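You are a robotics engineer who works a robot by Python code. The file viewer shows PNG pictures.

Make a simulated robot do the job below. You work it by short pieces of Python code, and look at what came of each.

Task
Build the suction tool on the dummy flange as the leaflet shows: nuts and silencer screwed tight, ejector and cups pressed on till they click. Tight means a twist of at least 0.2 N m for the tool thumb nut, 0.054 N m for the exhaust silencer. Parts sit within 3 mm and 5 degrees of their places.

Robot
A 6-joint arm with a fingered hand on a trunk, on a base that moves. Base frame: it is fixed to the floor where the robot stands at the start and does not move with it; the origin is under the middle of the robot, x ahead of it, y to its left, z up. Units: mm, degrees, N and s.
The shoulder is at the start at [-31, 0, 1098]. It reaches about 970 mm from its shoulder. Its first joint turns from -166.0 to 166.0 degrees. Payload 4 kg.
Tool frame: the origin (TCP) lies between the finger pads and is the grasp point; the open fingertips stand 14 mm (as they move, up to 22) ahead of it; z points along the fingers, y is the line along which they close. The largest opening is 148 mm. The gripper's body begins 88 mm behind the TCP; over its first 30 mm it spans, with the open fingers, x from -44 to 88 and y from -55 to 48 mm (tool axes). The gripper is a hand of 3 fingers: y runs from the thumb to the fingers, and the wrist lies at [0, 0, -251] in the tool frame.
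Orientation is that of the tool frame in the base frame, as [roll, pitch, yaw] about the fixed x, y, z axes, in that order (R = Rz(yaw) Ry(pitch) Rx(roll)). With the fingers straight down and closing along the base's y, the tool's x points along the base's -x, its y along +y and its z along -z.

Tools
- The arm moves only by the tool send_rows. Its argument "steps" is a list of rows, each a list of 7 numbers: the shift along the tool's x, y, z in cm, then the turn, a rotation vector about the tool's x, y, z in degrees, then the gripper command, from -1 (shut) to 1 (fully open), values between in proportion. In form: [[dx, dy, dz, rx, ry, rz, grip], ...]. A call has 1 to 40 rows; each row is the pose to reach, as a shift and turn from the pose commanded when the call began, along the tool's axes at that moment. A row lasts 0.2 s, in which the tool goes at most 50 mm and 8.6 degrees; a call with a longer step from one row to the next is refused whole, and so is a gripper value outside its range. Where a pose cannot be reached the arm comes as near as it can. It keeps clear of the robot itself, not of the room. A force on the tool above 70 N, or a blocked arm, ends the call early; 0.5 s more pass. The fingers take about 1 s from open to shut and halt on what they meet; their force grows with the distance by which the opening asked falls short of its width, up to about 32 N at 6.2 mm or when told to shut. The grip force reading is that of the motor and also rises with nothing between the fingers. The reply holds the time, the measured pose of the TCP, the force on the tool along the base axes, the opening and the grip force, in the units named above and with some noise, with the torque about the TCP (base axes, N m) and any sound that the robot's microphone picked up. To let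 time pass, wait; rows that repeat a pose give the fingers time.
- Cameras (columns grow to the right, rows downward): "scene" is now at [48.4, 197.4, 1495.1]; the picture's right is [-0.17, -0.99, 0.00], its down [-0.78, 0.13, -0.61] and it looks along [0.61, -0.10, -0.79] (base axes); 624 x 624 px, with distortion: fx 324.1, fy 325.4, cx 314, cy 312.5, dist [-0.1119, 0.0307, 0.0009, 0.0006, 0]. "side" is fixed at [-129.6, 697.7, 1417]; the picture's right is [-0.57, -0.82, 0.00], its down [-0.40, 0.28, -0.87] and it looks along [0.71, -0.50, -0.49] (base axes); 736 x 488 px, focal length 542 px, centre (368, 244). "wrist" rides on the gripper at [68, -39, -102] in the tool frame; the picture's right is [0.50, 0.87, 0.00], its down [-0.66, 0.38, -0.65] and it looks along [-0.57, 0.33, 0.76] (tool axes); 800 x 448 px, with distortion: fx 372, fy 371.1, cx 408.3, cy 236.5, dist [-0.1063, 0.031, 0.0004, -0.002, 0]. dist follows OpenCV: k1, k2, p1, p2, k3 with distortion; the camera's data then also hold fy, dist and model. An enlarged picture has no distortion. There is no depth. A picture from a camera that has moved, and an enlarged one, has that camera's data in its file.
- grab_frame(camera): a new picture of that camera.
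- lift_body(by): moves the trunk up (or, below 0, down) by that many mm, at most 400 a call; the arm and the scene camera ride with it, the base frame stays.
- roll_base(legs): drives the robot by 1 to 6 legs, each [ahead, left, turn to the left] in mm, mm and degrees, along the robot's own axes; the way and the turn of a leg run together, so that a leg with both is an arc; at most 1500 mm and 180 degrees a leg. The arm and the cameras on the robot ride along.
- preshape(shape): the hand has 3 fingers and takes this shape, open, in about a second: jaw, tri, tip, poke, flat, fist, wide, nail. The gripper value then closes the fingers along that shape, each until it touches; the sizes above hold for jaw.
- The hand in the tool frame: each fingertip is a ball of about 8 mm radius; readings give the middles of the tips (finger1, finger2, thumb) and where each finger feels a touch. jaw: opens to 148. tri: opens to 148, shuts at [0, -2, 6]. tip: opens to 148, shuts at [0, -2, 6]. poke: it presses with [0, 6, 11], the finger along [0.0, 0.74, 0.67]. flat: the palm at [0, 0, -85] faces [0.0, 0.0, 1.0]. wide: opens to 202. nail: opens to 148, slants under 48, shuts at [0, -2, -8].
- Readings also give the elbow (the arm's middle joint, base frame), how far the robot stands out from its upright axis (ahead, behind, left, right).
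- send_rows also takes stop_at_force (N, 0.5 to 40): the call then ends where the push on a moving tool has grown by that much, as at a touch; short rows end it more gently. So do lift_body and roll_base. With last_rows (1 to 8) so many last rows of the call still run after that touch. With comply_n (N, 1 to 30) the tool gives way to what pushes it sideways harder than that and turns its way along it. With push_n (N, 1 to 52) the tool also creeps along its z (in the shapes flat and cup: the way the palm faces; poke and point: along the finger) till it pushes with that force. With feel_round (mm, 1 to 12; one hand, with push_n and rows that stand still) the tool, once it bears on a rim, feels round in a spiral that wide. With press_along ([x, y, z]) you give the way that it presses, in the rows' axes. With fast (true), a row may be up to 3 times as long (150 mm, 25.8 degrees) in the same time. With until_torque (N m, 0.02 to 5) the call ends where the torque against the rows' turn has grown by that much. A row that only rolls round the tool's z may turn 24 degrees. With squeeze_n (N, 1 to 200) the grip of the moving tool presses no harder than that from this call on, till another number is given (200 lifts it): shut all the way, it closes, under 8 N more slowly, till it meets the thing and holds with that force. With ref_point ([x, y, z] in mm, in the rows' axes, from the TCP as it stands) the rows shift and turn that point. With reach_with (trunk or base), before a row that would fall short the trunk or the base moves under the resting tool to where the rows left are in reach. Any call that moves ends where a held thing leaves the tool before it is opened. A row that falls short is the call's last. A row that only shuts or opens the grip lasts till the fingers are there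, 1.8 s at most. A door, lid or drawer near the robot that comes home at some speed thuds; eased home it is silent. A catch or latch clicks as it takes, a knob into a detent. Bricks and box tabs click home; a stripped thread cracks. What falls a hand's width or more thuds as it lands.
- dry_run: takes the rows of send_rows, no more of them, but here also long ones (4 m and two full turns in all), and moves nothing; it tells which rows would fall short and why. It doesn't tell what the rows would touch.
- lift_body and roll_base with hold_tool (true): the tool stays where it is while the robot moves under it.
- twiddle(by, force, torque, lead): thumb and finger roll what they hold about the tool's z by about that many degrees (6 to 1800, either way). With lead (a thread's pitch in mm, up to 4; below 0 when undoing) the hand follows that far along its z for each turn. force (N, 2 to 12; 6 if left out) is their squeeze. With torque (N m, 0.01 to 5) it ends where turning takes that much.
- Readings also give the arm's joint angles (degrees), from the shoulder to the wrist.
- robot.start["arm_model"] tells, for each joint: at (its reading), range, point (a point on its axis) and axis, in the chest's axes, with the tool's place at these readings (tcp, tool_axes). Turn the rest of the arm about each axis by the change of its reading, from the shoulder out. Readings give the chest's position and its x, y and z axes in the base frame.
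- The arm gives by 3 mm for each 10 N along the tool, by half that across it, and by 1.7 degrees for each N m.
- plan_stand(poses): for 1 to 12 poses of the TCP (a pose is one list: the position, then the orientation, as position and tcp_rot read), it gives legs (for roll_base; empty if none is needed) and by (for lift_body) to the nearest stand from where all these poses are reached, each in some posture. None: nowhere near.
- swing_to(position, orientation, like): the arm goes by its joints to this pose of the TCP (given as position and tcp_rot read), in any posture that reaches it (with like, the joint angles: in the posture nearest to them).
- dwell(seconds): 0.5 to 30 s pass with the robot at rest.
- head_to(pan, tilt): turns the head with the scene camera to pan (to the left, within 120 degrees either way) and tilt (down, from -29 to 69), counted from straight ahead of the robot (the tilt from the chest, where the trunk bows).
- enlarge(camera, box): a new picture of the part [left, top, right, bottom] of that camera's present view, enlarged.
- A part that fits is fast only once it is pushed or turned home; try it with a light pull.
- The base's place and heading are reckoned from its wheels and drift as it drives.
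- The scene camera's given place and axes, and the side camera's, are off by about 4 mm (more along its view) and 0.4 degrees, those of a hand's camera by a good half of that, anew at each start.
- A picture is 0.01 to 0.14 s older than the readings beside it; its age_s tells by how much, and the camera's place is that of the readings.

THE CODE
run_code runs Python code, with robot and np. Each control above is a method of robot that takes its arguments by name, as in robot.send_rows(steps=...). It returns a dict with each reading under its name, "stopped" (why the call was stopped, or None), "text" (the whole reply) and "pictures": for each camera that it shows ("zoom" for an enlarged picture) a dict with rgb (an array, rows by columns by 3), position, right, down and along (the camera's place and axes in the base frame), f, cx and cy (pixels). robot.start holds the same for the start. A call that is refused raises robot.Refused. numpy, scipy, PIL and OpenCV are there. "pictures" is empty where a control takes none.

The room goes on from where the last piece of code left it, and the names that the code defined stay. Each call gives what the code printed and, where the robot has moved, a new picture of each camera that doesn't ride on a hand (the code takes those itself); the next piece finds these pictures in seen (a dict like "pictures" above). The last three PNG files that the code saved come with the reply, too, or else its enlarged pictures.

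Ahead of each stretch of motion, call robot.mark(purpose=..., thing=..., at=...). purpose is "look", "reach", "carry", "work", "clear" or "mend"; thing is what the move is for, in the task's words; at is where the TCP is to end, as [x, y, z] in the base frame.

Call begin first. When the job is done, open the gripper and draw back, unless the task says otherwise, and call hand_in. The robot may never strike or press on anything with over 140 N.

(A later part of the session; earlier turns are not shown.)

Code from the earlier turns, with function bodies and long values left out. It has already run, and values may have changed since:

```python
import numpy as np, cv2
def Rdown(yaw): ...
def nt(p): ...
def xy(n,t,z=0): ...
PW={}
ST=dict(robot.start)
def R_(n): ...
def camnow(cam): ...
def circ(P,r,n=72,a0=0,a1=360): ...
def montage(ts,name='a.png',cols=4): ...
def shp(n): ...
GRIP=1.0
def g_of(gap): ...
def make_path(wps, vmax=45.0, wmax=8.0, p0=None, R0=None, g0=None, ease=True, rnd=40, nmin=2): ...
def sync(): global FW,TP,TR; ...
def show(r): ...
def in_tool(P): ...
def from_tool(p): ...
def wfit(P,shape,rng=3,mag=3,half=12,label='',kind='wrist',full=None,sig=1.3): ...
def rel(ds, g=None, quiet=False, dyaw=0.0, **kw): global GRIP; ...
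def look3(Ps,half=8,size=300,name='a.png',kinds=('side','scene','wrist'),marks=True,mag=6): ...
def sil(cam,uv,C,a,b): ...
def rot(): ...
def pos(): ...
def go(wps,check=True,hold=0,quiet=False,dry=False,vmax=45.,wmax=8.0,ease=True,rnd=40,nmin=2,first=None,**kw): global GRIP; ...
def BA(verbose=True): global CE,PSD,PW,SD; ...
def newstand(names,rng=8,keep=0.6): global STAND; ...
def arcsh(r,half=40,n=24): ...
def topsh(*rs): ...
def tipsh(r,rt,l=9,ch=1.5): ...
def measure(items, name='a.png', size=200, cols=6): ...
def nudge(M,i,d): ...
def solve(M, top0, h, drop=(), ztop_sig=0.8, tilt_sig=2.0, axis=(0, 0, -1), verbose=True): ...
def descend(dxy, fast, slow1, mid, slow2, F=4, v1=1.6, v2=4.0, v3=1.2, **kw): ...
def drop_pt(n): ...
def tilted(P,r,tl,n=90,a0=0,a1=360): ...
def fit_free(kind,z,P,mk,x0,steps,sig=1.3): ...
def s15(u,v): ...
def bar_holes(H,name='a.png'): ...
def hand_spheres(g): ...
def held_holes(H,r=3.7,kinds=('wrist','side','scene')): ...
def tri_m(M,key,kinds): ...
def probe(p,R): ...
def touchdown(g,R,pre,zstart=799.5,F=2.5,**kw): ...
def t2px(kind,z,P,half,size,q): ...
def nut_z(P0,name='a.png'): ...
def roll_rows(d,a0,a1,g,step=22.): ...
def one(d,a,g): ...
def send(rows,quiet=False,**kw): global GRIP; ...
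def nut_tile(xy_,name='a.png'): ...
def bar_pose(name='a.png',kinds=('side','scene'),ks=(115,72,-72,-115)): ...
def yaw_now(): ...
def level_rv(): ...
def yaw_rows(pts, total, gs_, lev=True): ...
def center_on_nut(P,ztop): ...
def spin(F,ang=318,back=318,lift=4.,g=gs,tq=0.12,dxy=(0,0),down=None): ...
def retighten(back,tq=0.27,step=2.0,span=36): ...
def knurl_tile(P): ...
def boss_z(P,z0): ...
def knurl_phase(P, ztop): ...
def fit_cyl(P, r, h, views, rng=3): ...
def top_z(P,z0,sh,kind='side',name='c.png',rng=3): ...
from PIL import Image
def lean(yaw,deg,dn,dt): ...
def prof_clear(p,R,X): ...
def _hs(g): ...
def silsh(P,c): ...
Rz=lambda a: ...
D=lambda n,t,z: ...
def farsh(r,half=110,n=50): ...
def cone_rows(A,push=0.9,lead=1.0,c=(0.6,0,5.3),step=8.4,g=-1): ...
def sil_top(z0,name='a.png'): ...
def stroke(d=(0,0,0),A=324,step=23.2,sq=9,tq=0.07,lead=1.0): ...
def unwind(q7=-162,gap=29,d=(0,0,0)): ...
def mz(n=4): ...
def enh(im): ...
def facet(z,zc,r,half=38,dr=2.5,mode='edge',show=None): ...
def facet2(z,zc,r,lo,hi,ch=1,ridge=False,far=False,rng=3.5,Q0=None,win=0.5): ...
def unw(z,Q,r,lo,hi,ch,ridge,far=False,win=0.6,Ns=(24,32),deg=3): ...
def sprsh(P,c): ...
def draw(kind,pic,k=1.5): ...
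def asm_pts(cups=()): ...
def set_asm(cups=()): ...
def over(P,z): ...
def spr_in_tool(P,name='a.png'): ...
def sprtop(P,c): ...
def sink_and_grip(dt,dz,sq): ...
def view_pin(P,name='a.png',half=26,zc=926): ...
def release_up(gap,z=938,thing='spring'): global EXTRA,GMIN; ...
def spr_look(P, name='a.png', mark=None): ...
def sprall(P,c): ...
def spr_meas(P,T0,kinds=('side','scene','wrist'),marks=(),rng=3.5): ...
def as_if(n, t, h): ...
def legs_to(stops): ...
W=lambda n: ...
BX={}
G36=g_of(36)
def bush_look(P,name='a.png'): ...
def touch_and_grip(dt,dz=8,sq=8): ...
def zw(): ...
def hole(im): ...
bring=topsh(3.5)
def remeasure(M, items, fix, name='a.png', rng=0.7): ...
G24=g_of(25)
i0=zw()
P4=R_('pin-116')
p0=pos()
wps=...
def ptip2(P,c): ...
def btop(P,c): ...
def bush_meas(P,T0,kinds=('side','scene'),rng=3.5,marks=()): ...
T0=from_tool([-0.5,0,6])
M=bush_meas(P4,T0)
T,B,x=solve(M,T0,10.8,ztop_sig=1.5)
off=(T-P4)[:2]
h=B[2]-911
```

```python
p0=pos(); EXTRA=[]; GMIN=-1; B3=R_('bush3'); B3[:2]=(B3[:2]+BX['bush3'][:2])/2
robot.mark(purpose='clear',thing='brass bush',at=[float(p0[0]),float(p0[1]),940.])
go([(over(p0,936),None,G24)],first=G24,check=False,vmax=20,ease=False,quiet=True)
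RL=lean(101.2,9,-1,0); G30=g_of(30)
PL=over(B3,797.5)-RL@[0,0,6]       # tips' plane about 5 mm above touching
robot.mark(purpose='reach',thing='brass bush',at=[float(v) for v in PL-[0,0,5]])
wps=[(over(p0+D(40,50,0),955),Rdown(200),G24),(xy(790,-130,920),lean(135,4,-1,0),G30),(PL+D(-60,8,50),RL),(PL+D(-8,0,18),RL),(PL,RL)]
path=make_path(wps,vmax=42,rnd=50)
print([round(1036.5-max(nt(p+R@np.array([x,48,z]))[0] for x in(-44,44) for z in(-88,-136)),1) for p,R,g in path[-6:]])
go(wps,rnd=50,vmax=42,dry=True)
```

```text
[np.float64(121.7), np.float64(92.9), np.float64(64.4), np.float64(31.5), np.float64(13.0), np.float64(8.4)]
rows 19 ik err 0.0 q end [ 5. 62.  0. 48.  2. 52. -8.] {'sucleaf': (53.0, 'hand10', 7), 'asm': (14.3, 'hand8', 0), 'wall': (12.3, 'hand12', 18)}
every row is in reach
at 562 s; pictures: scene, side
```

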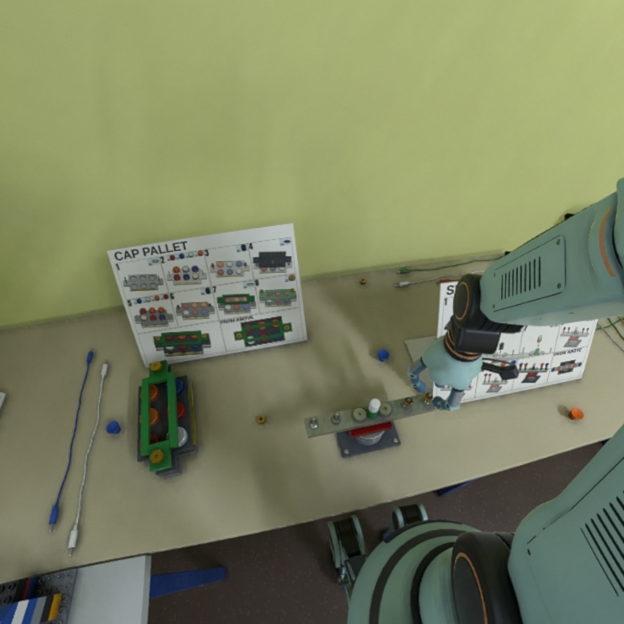

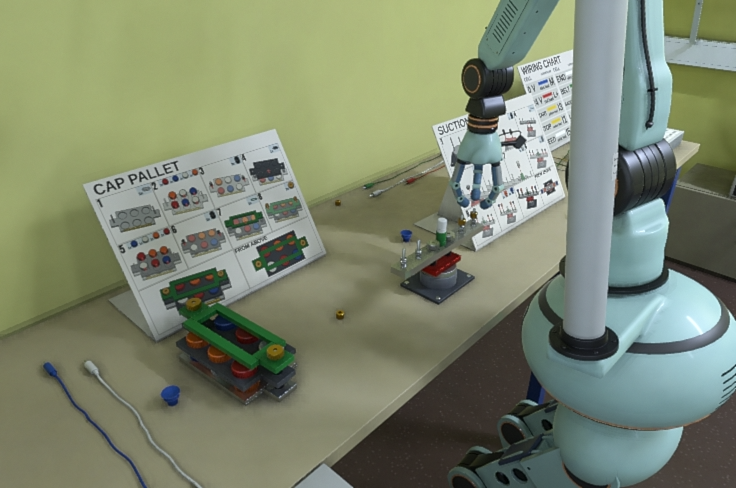

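```python
wps=[(over(p0+D(40,50,0),955),Rdown(200),G24),(xy(790,-130,920),lean(135,4,-1,0),G30),(PL+D(-50,8,45),RL),(PL+D(-7,0,10),RL)]
go(wps,rnd=50,vmax=42)
f=wfit(B3,shp('bush'),rng=4,mag=3.5,half=16); print(f['P']-B3,f['sc'],nt(TP),nt(pos()))
Image.fromarray(FW['rgb']).save('b.png')
look3([B3+[0,0,60]],half=110,size=600,kinds=('side',),marks=False,mag=5)
```

```text
rows 19 ik err 0.0 q end [ 5. 59.  0. 52.  2. 51. -8.] {'sucleaf': (52.6, 'hand10', 7), 'asm': (14.1, 'hand8', 0), 'wall': (19.3, 'hand12', 18)}
t 565.9 TCP [1004.4    7.5  814. ] rot [171.08   0.41 101.18] F [0.3, -0.4, 0.1] M [-0.03, -0.04, 0.01] gap 29.0 gF 0.0
   | stops so far: 2
[ 0.13 -0.29  0.  ] 0.7848979341908513 [ 985.73 -192.9   814.  ] [ 985.93 -194.16  813.85]
at 566 s; pictures: scene, side, b.png, a.png
```

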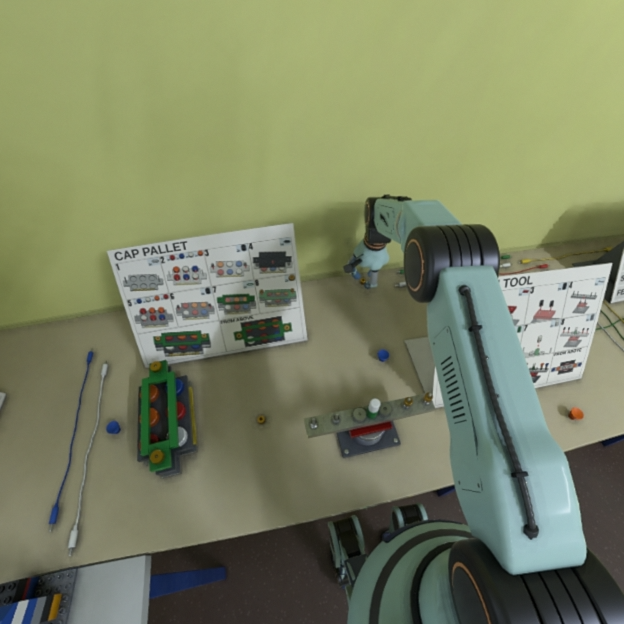

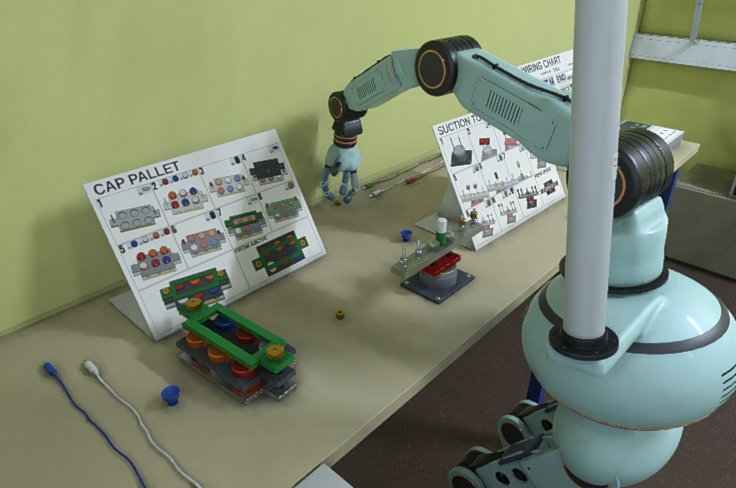

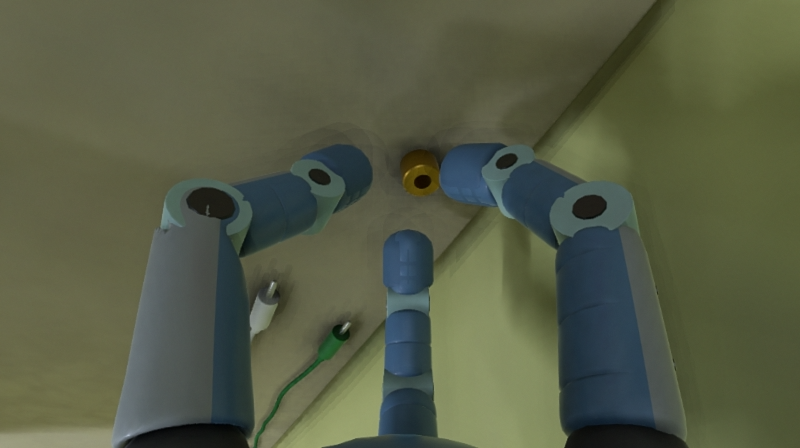

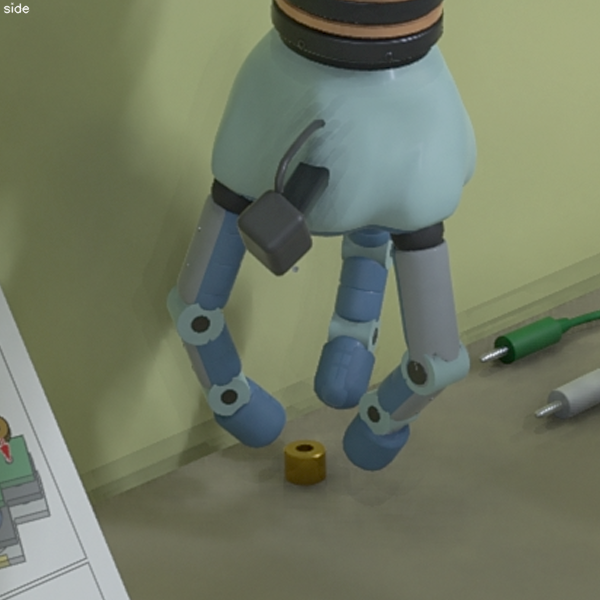

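```python
tgt=(B3+np.array([0.1,-0.15,0])-RL@[0.3,0,6])[:2]; d=tgt-(pos()+TP)[:2]/2; print(d)
zs=np.r_[3,6,9,12,np.arange(13.3,20,1.3)]; G26=g_of(25)
rel([[*(d*min(1,(i+1)/4)),-z] for i,z in enumerate(zs)],g=[G30]*3+[G26]*(len(zs)-3),stop_at_force=2.5)
f=wfit(B3,shp('bush'),rng=4,mag=3.5,half=16); print(f['P']-B3,f['sc'],in_tool(f['P']),ST['fingertips'])
look3([B3],half=30,size=430,marks=False)
```

```text
[8.11 2.61]
t 568.2 TCP [1012.97    9.24  797.6 ] rot [170.96   0.4  101.16] F [-0.6, -0.3, 0.3] M [0.02, 0.02, -0.01] gap 24.0 gF 0.1
   | touch: [-, -, [4.3, -21.8, 14.5]]
   | stops so far: 2
   | stopped in row 9: the force on the tool changed by as much as was asked; the commanded pose now lies on the row's line, as far along as the tool got
[-0.39 -1.62  0.  ] 0.8339166983822897 [-0.68 -1.3   8.15] [[17.6, 9.4, 6.3], [-18.0, 10.5, 5.9], [0.2, -19.6, 5.9]]
at 568 s; pictures: scene, side, a.png
```

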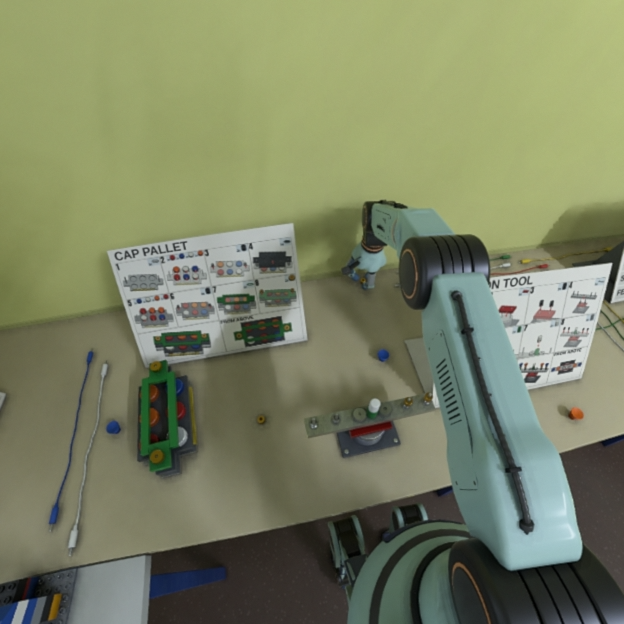

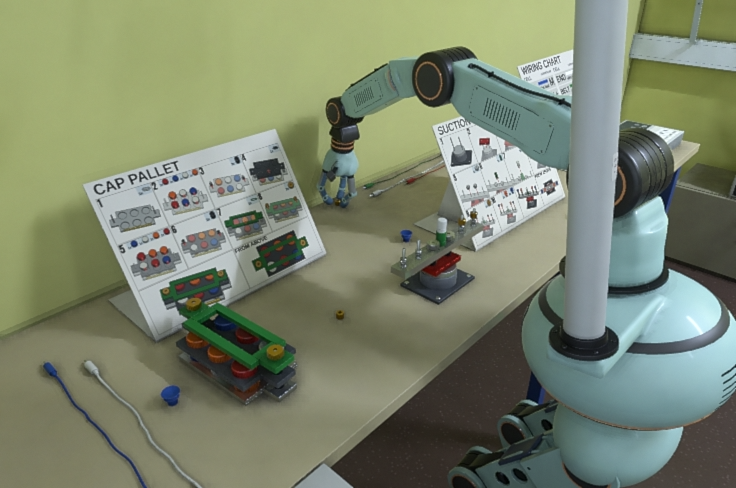

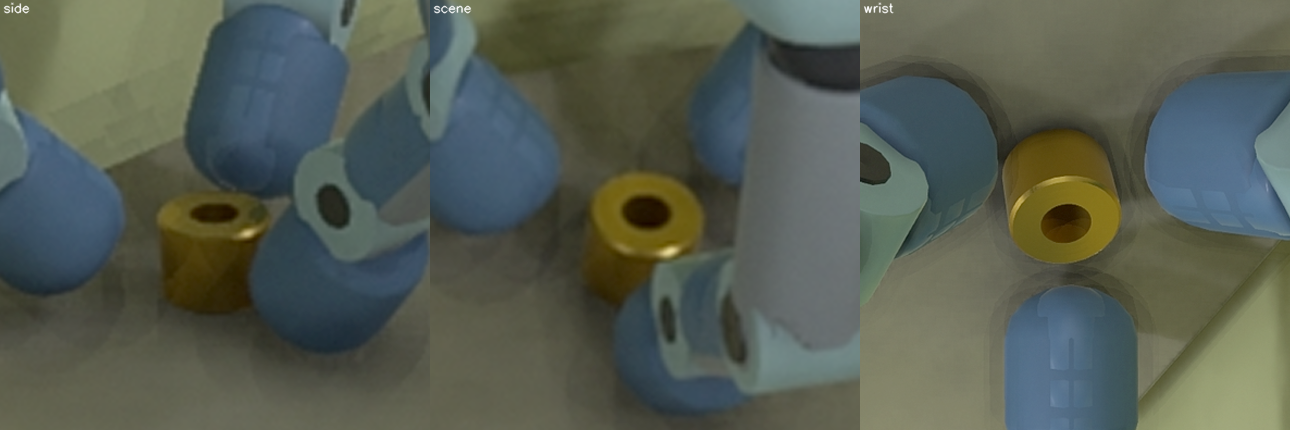

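```python
d=D(-1.0,0,-0.8)
rel([d,d],g=[GRIP,-1],squeeze_n=3)
print(ST['fingertips'])
look3([B3],half=24,size=430,marks=False,kinds=('side','wrist'))
assert ST['finger_gap']>8
robot.mark(purpose='carry',thing='brass bush',at=[float(v) for v in pos()+D(-23,0,0)])
rel([D(-n_,0,0) for n_ in(2.5,7,12.5,18,21.5,23)])
Bn=B3+D(-23,0,0)
look3([Bn],half=24,size=430,marks=False,name='b.png')
```

```text
t 569.5 TCP [1012.45   10.89  796.29] rot [170.94   0.46 101.29] F [0.0, -0.4, 0.3] M [-0.03, 0.02, 0.0] gap 13.2 gF 2.9
   | touch: [[5.7, 5.1, 6.1], [-8.0, 4.1, 5.0], [0.1, -7.1, 7.5]]
   | stops so far: 2
[[12.2, 6.9, 4.4], [-13.2, 7.1, 4.9], [0.0, -13.2, 6.3]]
t 571.2 TCP [989.37   4.21 797.25] rot [170.92   0.49 101.16] F [-0.1, -0.6, -0.3] M [0.0, -0.05, -0.01] gap 13.2 gF 3.2
   | touch: [[5.5, 4.4, 6.0], [-8.1, 5.1, 7.2], [-0.5, -7.3, 7.3]]
   | stops so far: 2
at 571 s; pictures: scene, side, a.png, b.png
```

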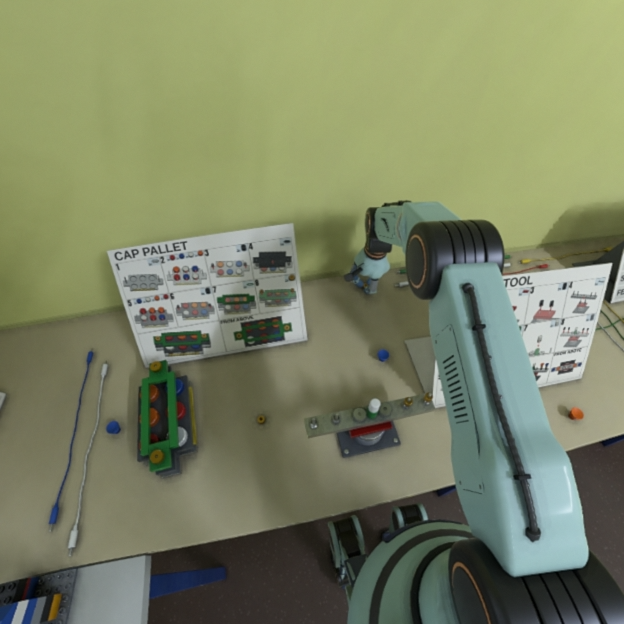

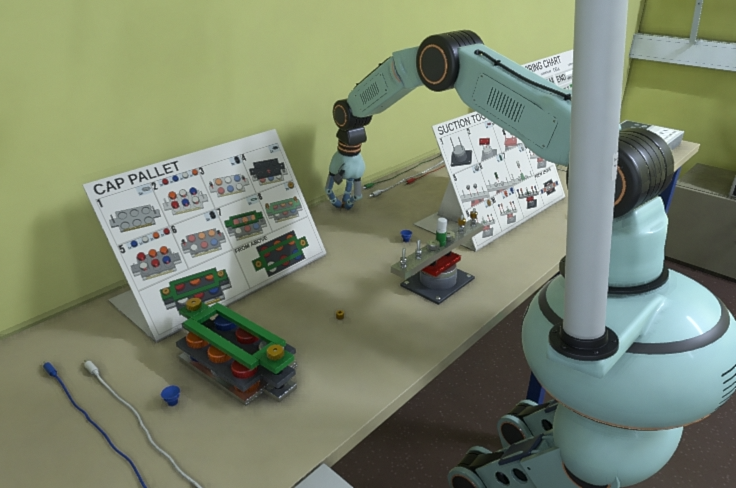

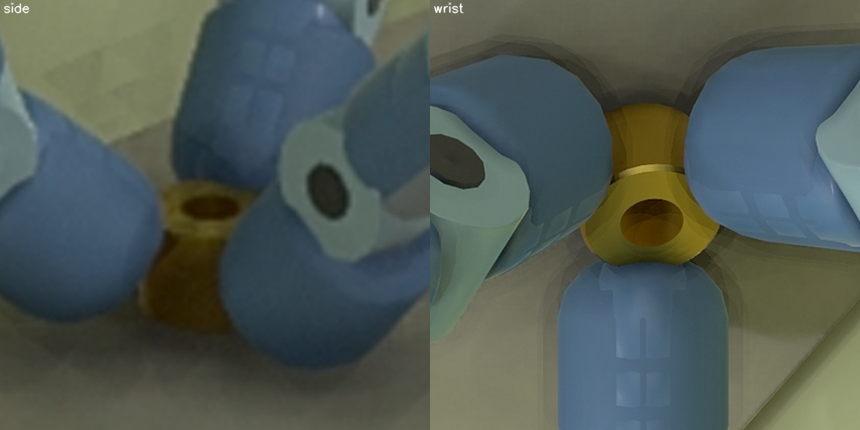

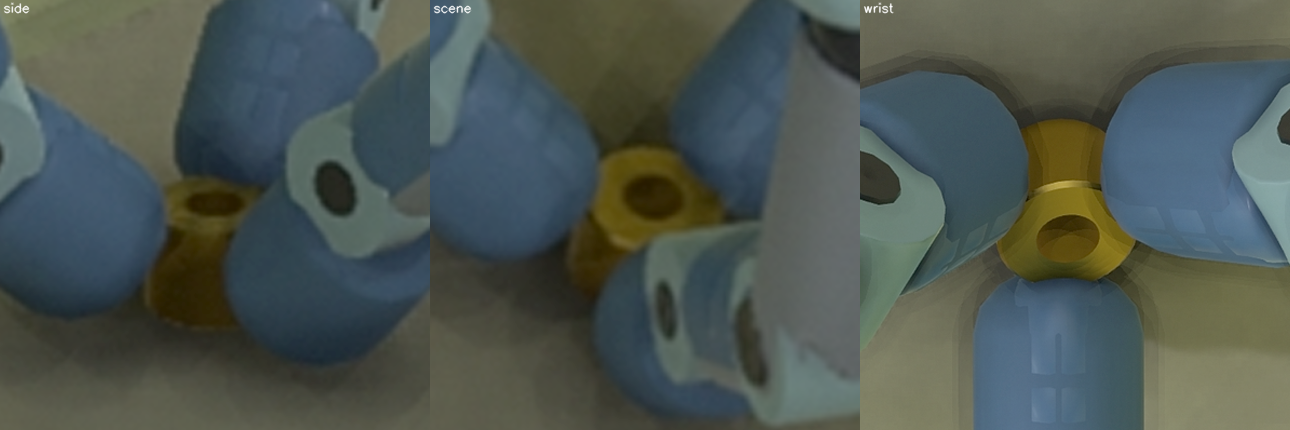

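```python
G28=g_of(28); p0=pos()
robot.mark(purpose='reach',thing='brass bush',at=[float(Bn[0]),float(Bn[1]),794.])
go([(p0+[0,0,2],lean(101.2,8,-1,0),G28),(over(Bn,799.5),Rdown(101.5),G28)],first=g_of(22),wmax=4,vmax=5,rnd=1)
fl=camnow('scene'); f=wfit(Bn,shp('bush'),rng=4,mag=6,half=16,kind='scene',full=fl); f2=wfit(Bn,shp('bush'),rng=4,mag=6,half=16,kind='side',full=camnow('side'))
print(f['P']-Bn,f['sc'],f2['P']-Bn,f2['sc']); montage([f['tile'],f2['tile']],'b.png',cols=2)
a,b=bush_look(Bn)
```

```text
rows 5 ik err 0.0 q end [ 5. 67.  0. 38.  1. 66. -7.] {'wall': (15.0, 'hand17', 4)}
t 573.3 TCP [990.19   7.5  798.85] rot [179.94  -0.42 101.47] F [1.1, 0.3, 0.6] M [0.04, 0.01, -0.02] gap 27.9 gF 0.1
   | stops so far: 2
[ 2.03 -0.61  0.  ] 0.9025171161143611 [ 2.16 -0.71  0.  ] 0.8965080086931136
bush seen off [ 0.04 -1.03] sc 0.75 in tool [-3.15  0.19  9.49] by reading [-1.15  0.55 10.12]
at 573 s; pictures: scene, side, b.png, a.png
```

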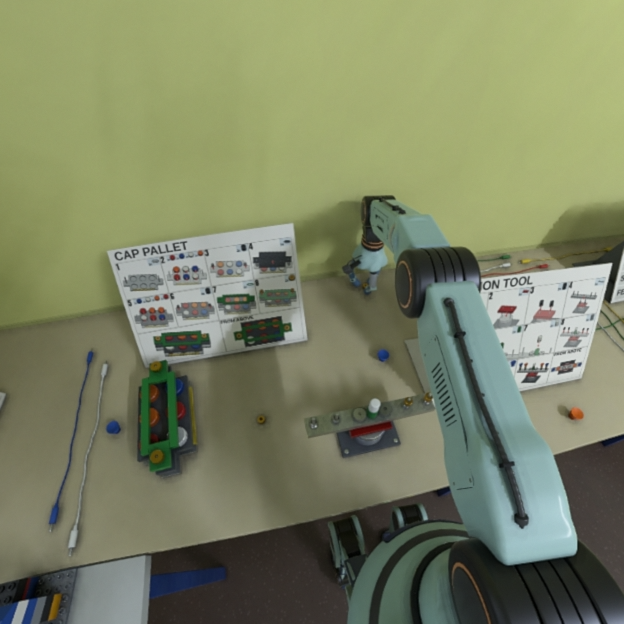

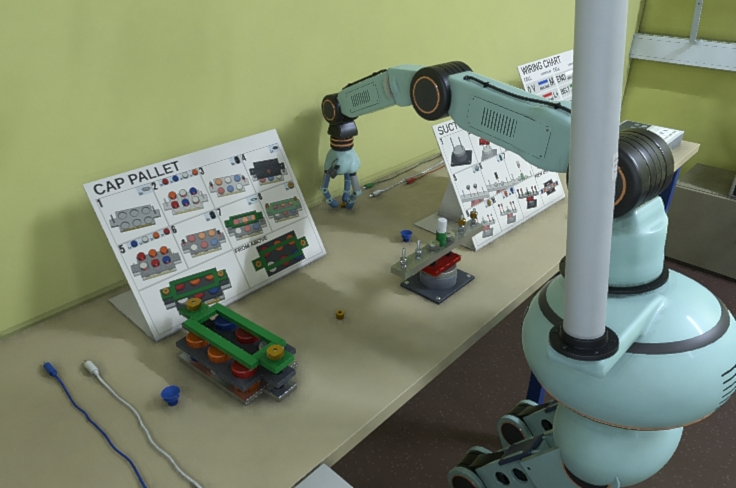

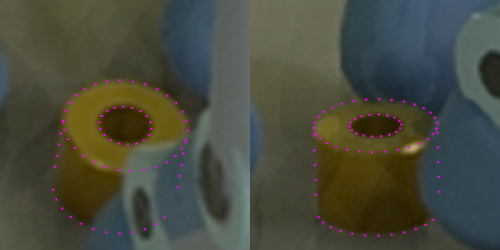

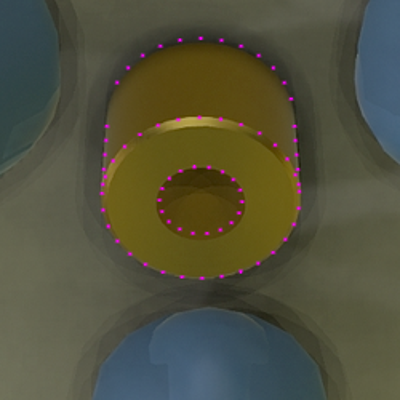

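```python
touch_and_grip((-2.5,0.5),dz=8,sq=4)
print(ST['fingertips']); i0=zw(); print(hole(i0))
Image.fromarray(np.clip(i0[:,200:600]*1.6,0,255).astype(np.uint8)).save('a.png')
P2=R_('pin72'); EXTRA=[(np.array([0,0,11.]),9)]; GMIN=g_of(13); p0=pos()
wps=[(over(p0+D(-8,0,0),825),Rdown(101.5)),(xy(790,-105,915),Rdown(165)),(over(P2+D(55,-20,0),957),Rdown(212)),(over(P2+D(8,-3,0),954),Rdown(221)),(over(P2,946),Rdown(222))]
go(wps,rnd=50,dry=True)
```

```text
t 575.0 TCP [992.79   5.14 793.96] rot [179.91  -0.26 101.48] F [0.3, 0.1, 0.0] M [-0.01, 0.05, 0.03] gap 28.7 gF 0.0
   | touch: [-, [-19.3, 10.3, 14.6], -]
   | stops so far: 2
   | stopped in row 6: the force on the tool changed by as much as was asked; the commanded pose now lies on the row's line, as far along as the tool got
t 576.4 TCP [991.74   5.31 793.34] rot [179.88  -0.29 101.48] F [0.3, 0.6, 0.1] M [-0.01, -0.02, -0.03] gap 13.2 gF 4.0
   | mean force: [0.07, -0.14, 0.61]
   | touch: [[5.4, 3.7, 5.6], [-6.5, 4.0, 6.0], [0.0, -8.1, 5.9]]
   | stops so far: 2
[[12.1, 7.0, 6.2], [-13.0, 6.7, 5.1], [0.0, -13.8, 5.6]]
(np.float64(300.99), np.float64(315.19))
rows 18 ik err 0.0 q end [-24.   0.   0. 138.  -6.  34. -93.] {'asm': (15.2, 'hand20', 17), 'wall': (18.7, 'hand17', 0)}
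every row is in reach
at 576 s; pictures: scene, side, a.png
```

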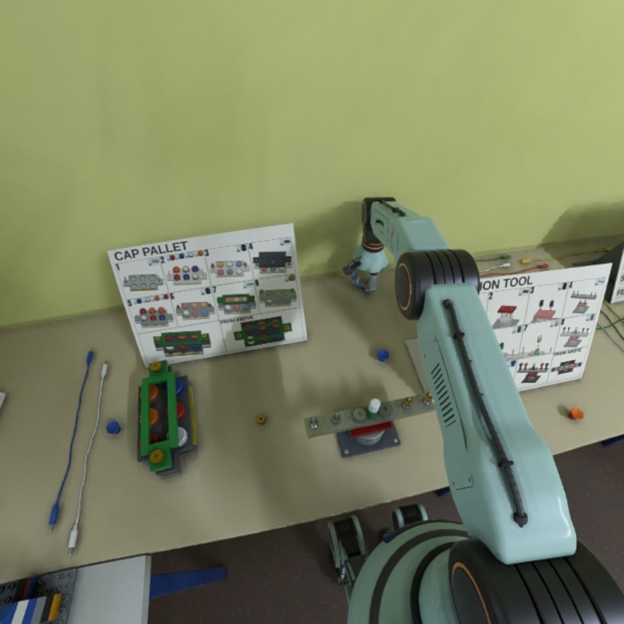

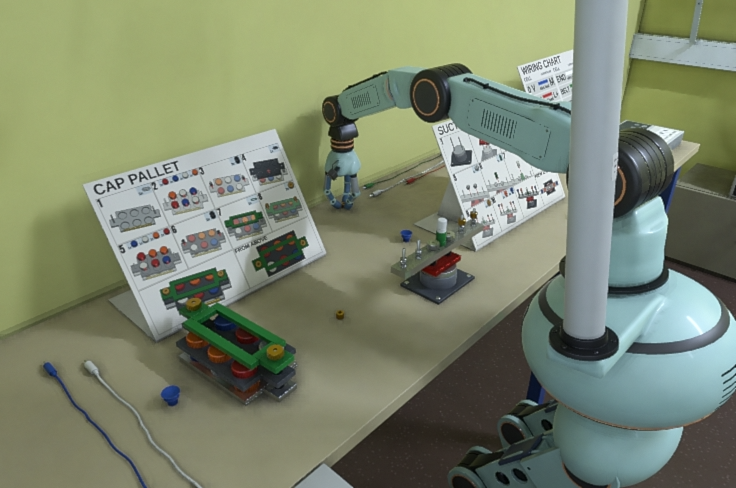

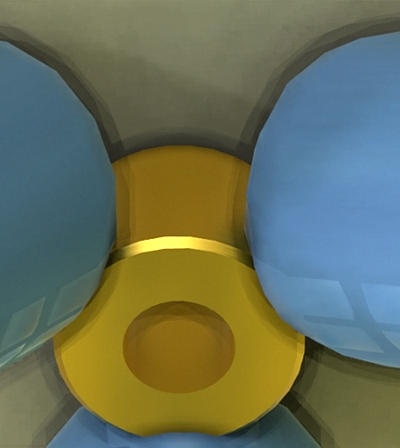

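```python
robot.mark(purpose='carry',thing='brass bush',at=[float(P2[0]),float(P2[1]),905.])
go(wps,rnd=50)
T0=from_tool([-1.2,0.2,5.2]); M=bush_meas(P2,T0)
T,B,x=solve(M,T0,10.8,ztop_sig=1.5); print('top off',(T-P2)[:2],'B z',B[2],'T-pos',T-pos())
view_pin(P2,name='b.png')
```

```text
rows 18 ik err 0.0 q end [-24.   0.   0. 138.  -6.  34. -93.] {'asm': (15.2, 'hand20', 17), 'wall': (18.7, 'hand17', 0)}
t 580.4 TCP [555.62 110.51 947.23] rot [-179.69   -0.31 -137.94] F [0.3, 0.7, -1.3] M [0.0, 0.0, 0.03] gap 13.0 gF 4.2
   | touch: [[5.6, 3.9, 6.3], [-7.2, 4.3, 5.6], [0.3, -8.1, 4.7]]
   | stops so far: 2
side top [ 1.43 -1.15  0.  ] 1.16
scene top [-4.25  3.05  0.  ] 0.7
wrist top [0.71 0.56 0.  ] 0.64
wrist pin [ 1.93 -0.68  0.  ] 0.45
shot [-2.09  0.46  0.71] top [554.89 112.73 942.61] +- [0.29 0.27 0.57] tilt [0. 0.] +- [2. 2.] bottom [554.89 112.73 931.81] 
 res [  0.    8.2  11.2 -19.3   1.1   0.9  -0.7  -0.7]
top off [0.56 0.3 ] B z 931.8146420986743 T-pos [-1.72  1.82 -4.65]
at 580 s; pictures: scene, side, a.png, b.png
```

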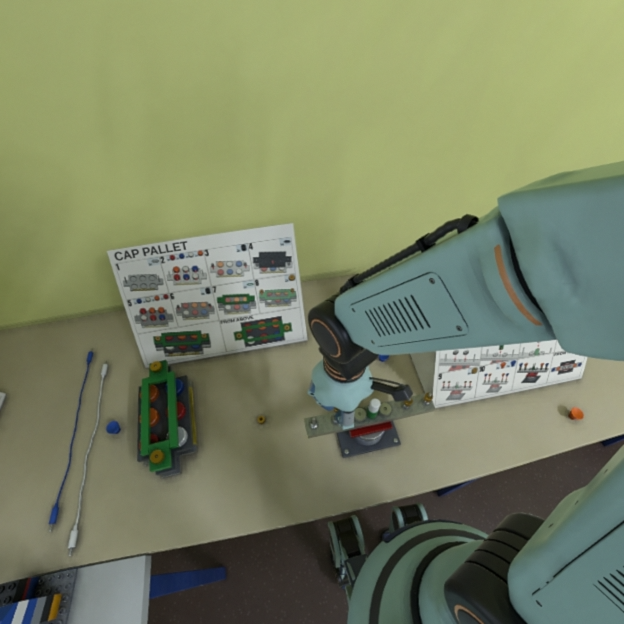

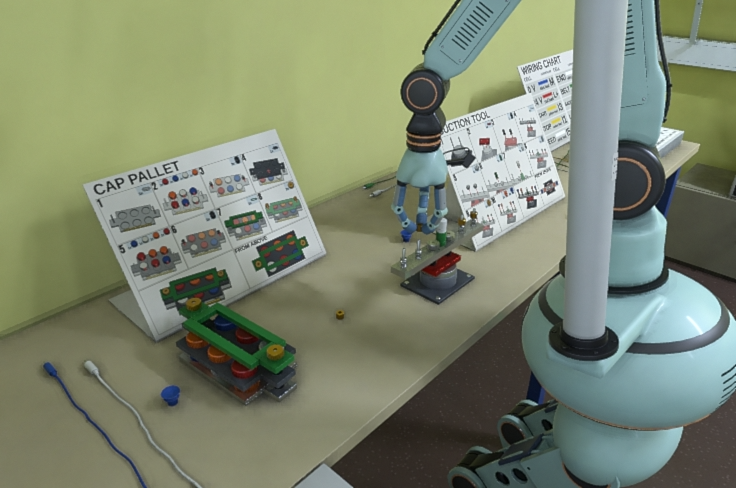

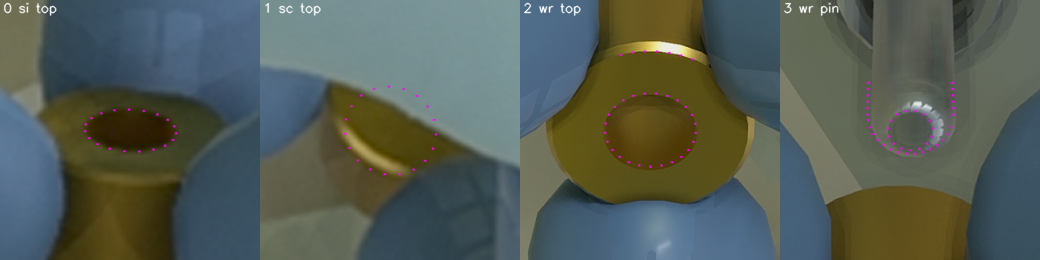

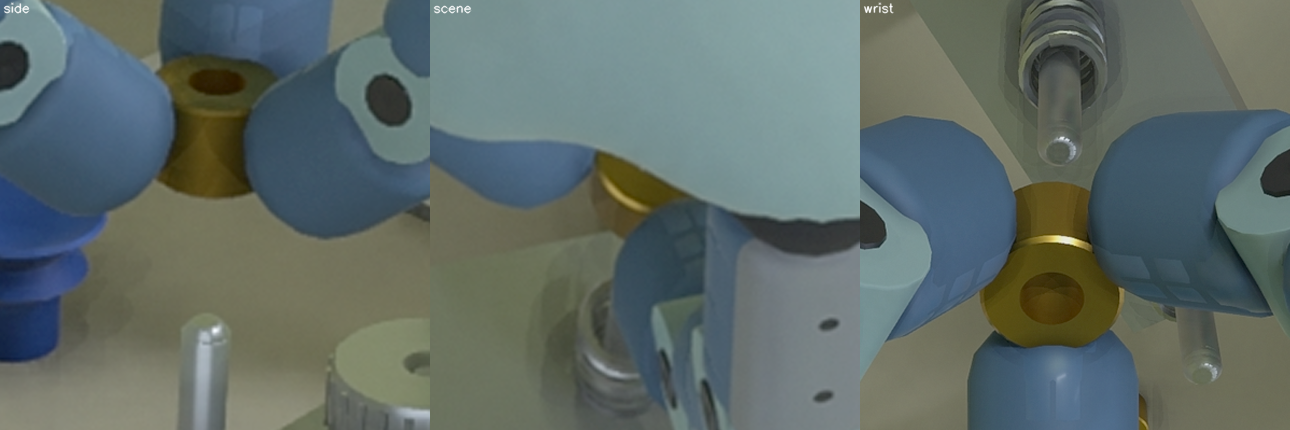

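```python
PW['pin72']=PW['pin72']+np.array([0.3,0.35,0]); P2=R_('pin72'); M[3]['P']=over(P2,911)
nudge(M,3,(2,0)); nudge(M,2,(0,2))
T,B,x=solve(M,T0,10.8,drop=(1,),ztop_sig=1.5); off=(T-P2)[:2]; print('top off',off,'B z',B[2],'T-pos',T-pos())
assert np.linalg.norm(off)<3
h=B[2]-911
descend(-off,h-3.5,h+5.5,h+17,h+21,F=2.0,v1=1.8,v2=4,v3=2.0)
view_pin(P2,zc=898,half=30)
```

```text
shot [-1.4   0.69  0.5 ] top [555.48 112.22 943.54] +- [0.2  0.19 0.19] tilt [0. 0.] +- [2. 2.] bottom [555.48 112.22 932.74] 
 res [ 0.4  0.4 -0.3  0.4  0.5 -0.3]
top off [ 0.86 -0.56] B z 932.742308715773 T-pos [-1.13  1.32 -3.72]
t 583.0 TCP [555.35 113.16 919.82] rot [-179.9    -0.35 -138.13] F [0.3, -0.4, -0.4] M [-0.02, 0.01, -0.01] gap 12.6 gF 3.7
   | touch: [[6.4, 3.3, 5.9], [-7.2, 4.2, 5.7], [-0.2, -7.8, 7.0]]
   | stops so far: 2
   | stopped in row 11: the force on the tool changed by as much as was asked; the commanded pose now lies on the row's line, as far along as the tool got
went down 27.1 of 42.74230871577299
at 583 s; pictures: scene, side, a.png
```

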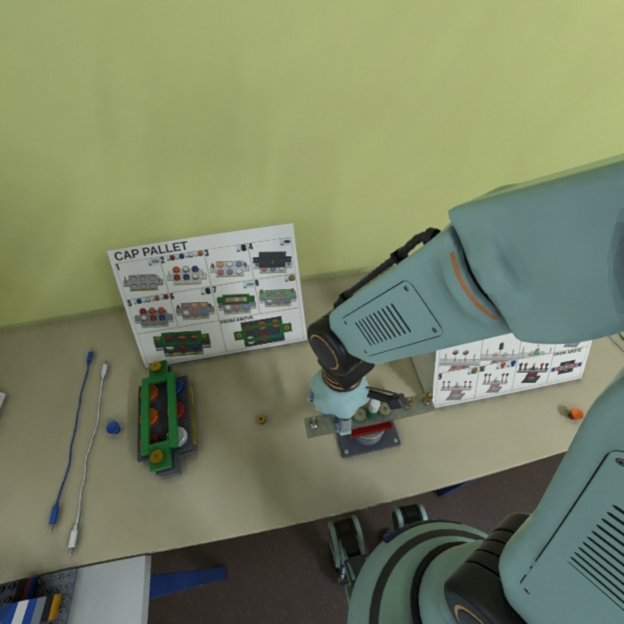

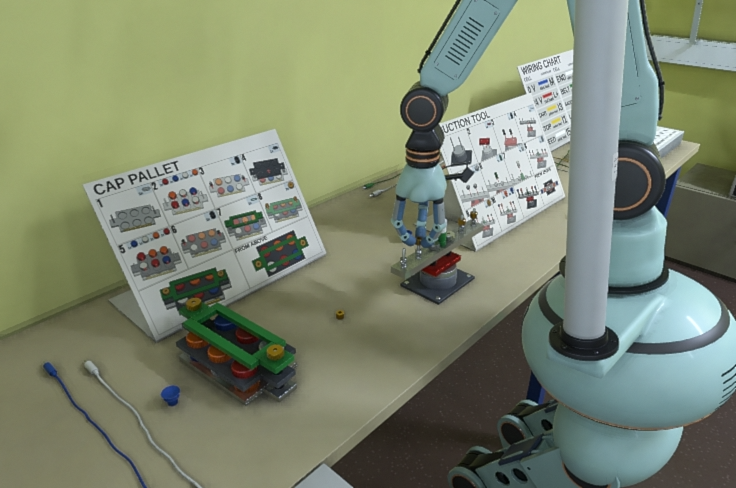

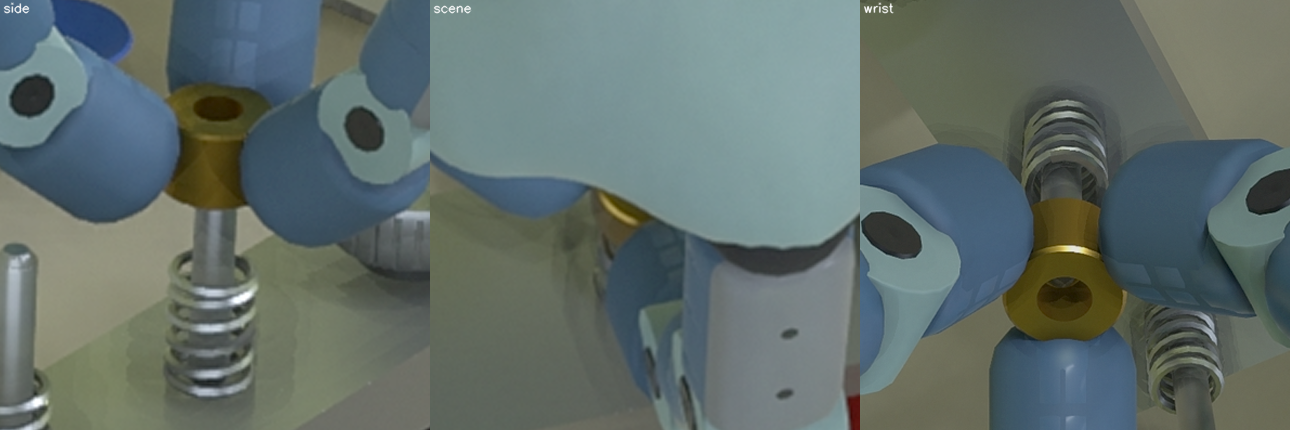

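```python
descend((0,0),0,11,11,14.8,F=3.0,v1=2.8,v3=1.9)
view_pin(P2,zc=898,half=30)
```

```text
t 585.4 TCP [554.94 113.31 905.88] rot [-179.86   -0.36 -138.09] F [0.7, -0.4, 1.8] M [0.0, 0.01, -0.01] gap 12.7 gF 3.6
   | touch: [[6.3, 3.4, 5.9], [-6.9, 5.3, 5.8], [0.4, -8.6, 5.9]]
   | stops so far: 2
   | stopped in row 7: the force on the tool changed by as much as was asked; the commanded pose now lies on the row's line, as far along as the tool got
went down 14.1 of 14.8
at 585 s; pictures: scene, side, a.png
```

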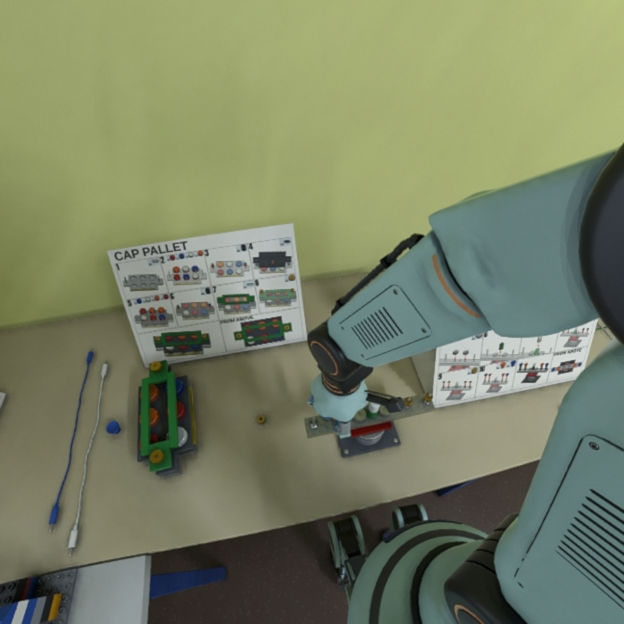

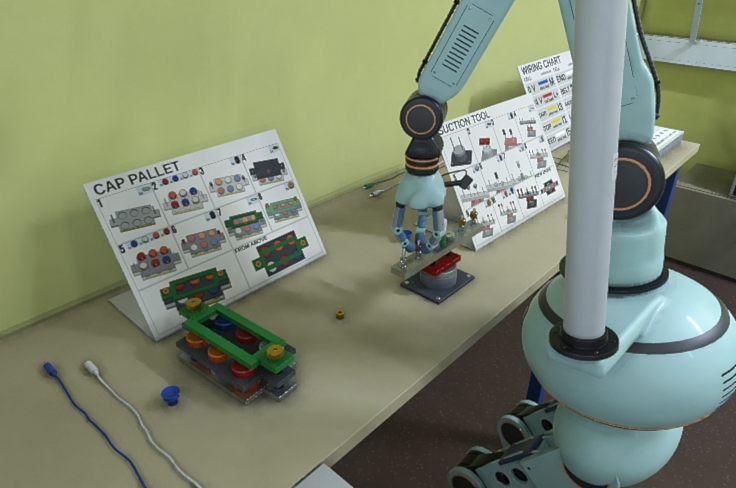

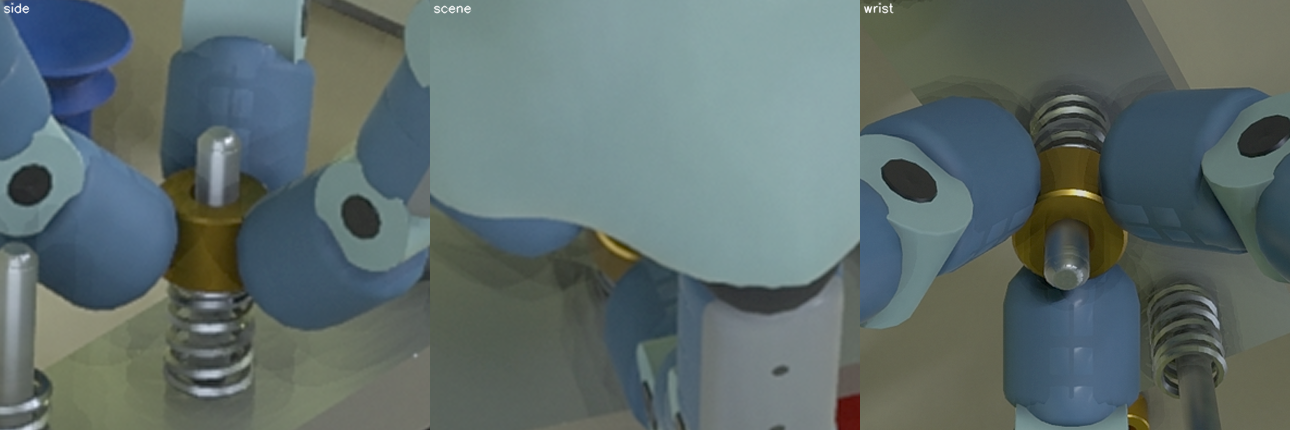

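```python
p0=pos(); EXTRA=[]; GMIN=-1; B1=R_('bush1')
robot.mark(purpose='clear',thing='brass bush',at=[float(p0[0]),float(p0[1]),940.])
go([(over(p0,936),None,G24)],first=G24,check=False,vmax=20,ease=False,quiet=True)
robot.mark(purpose='reach',thing='brass bush',at=[float(B1[0]),float(B1[1]),794.])
wps=[(over(p0+D(25,50,0),948),Rdown(217),G24),(over(B1,900),Rdown(208),G36),(over(B1,800),Rdown(208))]
go(wps,rnd=50)
a,b=bush_look(B1)
```

```text
rows 8 ik err 0.0 q end [-38.  34.   0. 116. -14.  23. -58.] {'asm': (14.2, 'hand0', 1)}
t 589.1 TCP [587.84 274.28 801.09] rot [ 179.93    0.12 -151.88] F [0.5, -0.6, -0.2] M [-0.02, 0.0, 0.03] gap 34.9 gF 0.0
   | stops so far: 2
bush seen off [2.08 1.73] sc 0.68 in tool [-1.72  0.18 11.76] by reading [ 0.96  0.27 11.16]
at 589 s; pictures: scene, side, a.png
```

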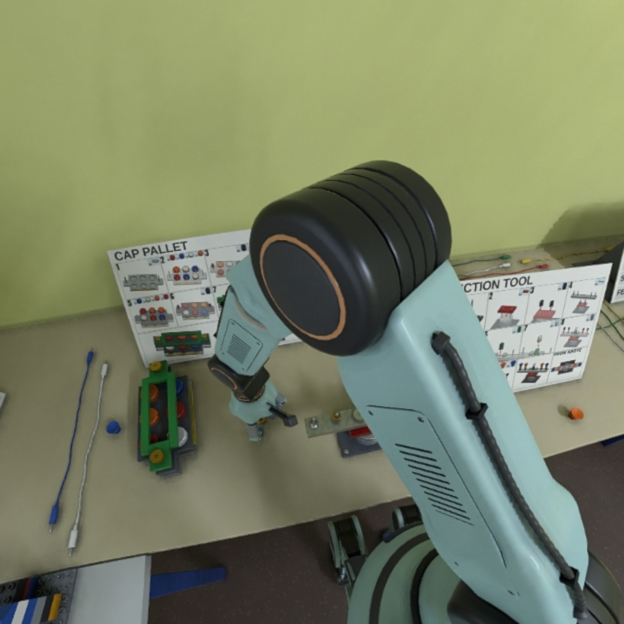

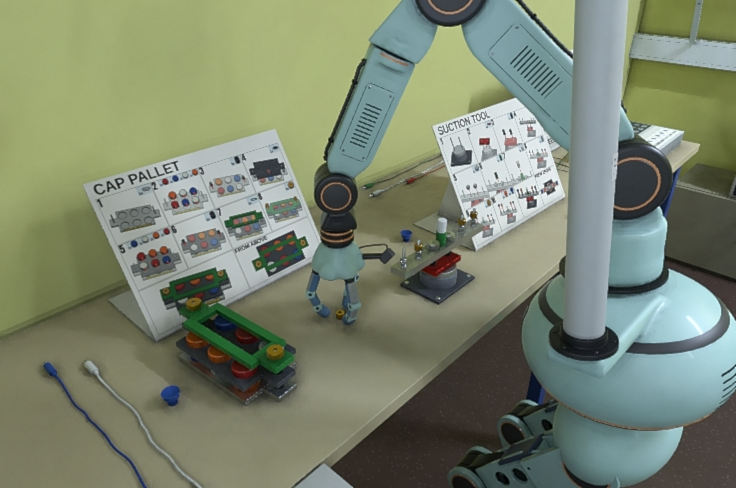

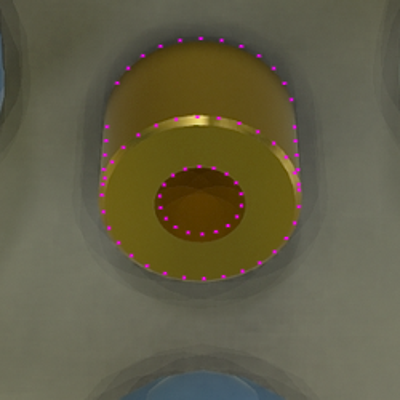

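```python
touch_and_grip((-0.4,0.1),dz=9.5,sq=4)
print(ST['fingertips']); i0=zw(); print(hole(i0))
Image.fromarray(np.clip(i0[:,200:600]*1.6,0,255).astype(np.uint8)).save('c.png')
assert 11<ST['finger_gap']<15.5 and abs(pos()[2]-794.5)<2
P1=R_('pin116'); EXTRA=[(np.array([0,0,11.]),9)]; GMIN=g_of(13); p0=pos()
robot.mark(purpose='carry',thing='brass bush',at=[float(P1[0]),float(P1[1]),905.])
go([(over(p0,880),Rdown(212)),(over(P1+D(25,42,0),955),Rdown(226)),(over(P1+D(4,7,0),953),Rdown(231)),(over(P1,946),Rdown(232))],rnd=45)
T0=from_tool([-0.7,0.1,5.7]); M=bush_meas(P1,T0,kinds=('side',))
T,B,x=solve(M,T0,10.8,ztop_sig=1.5); print('top off',(T-P1)[:2],'B z',B[2],'T-pos',T-pos())
view_pin(P1,name='b.png')
```

```text
t 591.0 TCP [586.98 274.22 794.78] rot [ 179.96   -0.04 -151.86] F [0.0, 0.0, 0.2] M [-0.03, 0.02, 0.0] gap 35.3 gF 0.1
   | touch: [[20.7, 12.8, 15.0], -, -]
   | stops so far: 2
   | stopped in row 7: the force on the tool changed by as much as was asked; the commanded pose now lies on the row's line, as far along as the tool got
t 592.5 TCP [586.87 274.11 794.76] rot [ 179.96   -0.05 -151.86] F [-0.2, -0.4, 0.8] M [0.02, 0.01, 0.0] gap 12.2 gF 3.9
   | mean force: [-0.48, -0.17, 1.22]
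   | touch: [[7.4, 4.5, 7.3], [-7.7, 4.3, 7.1], [-0.2, -8.4, 5.5]]
   | stops so far: 2
[[11.8, 6.6, 6.5], [-12.5, 6.6, 5.5], [-0.1, -12.6, 5.9]]
(np.float64(297.71), np.float64(389.02))
rows 8 ik err 0.0 q end [-31.   3.   0. 135.  -8.  35. -94.] {'asm': (15.2, 'hand20', 7)}
t 594.6 TCP [545.77 156.56 945.7 ] rot [ 179.92    0.21 -128.32] F [0.3, 0.3, 0.1] M [0.0, -0.01, -0.02] gap 12.0 gF 4.4
   | touch: [[7.0, 3.4, 6.2], [-7.2, 3.8, 6.3], [-1.0, -8.0, 5.9]]
   | stops so far: 2
side top [-0.23 -3.01  0.  ] 1.13
wrist top [0.1  0.68 0.  ] 0.57
wrist pin [3.12 1.21 0.  ] 0.54
shot [-2.7  -0.88  0.02] top [543.4  155.94 941.55] +- [0.36 0.34 0.29] tilt [-0. -0.] +- [2. 2.] bottom [543.4  155.94 930.75] 
 res [ 1.5  0.8 -0.9  1.1  1.4 -1.5]
top off [-1.64  0.41] B z 930.7451107701634 T-pos [-2.18 -0.14 -4.41]
at 595 s; pictures: scene, side, c.png, a.png, b.png
```

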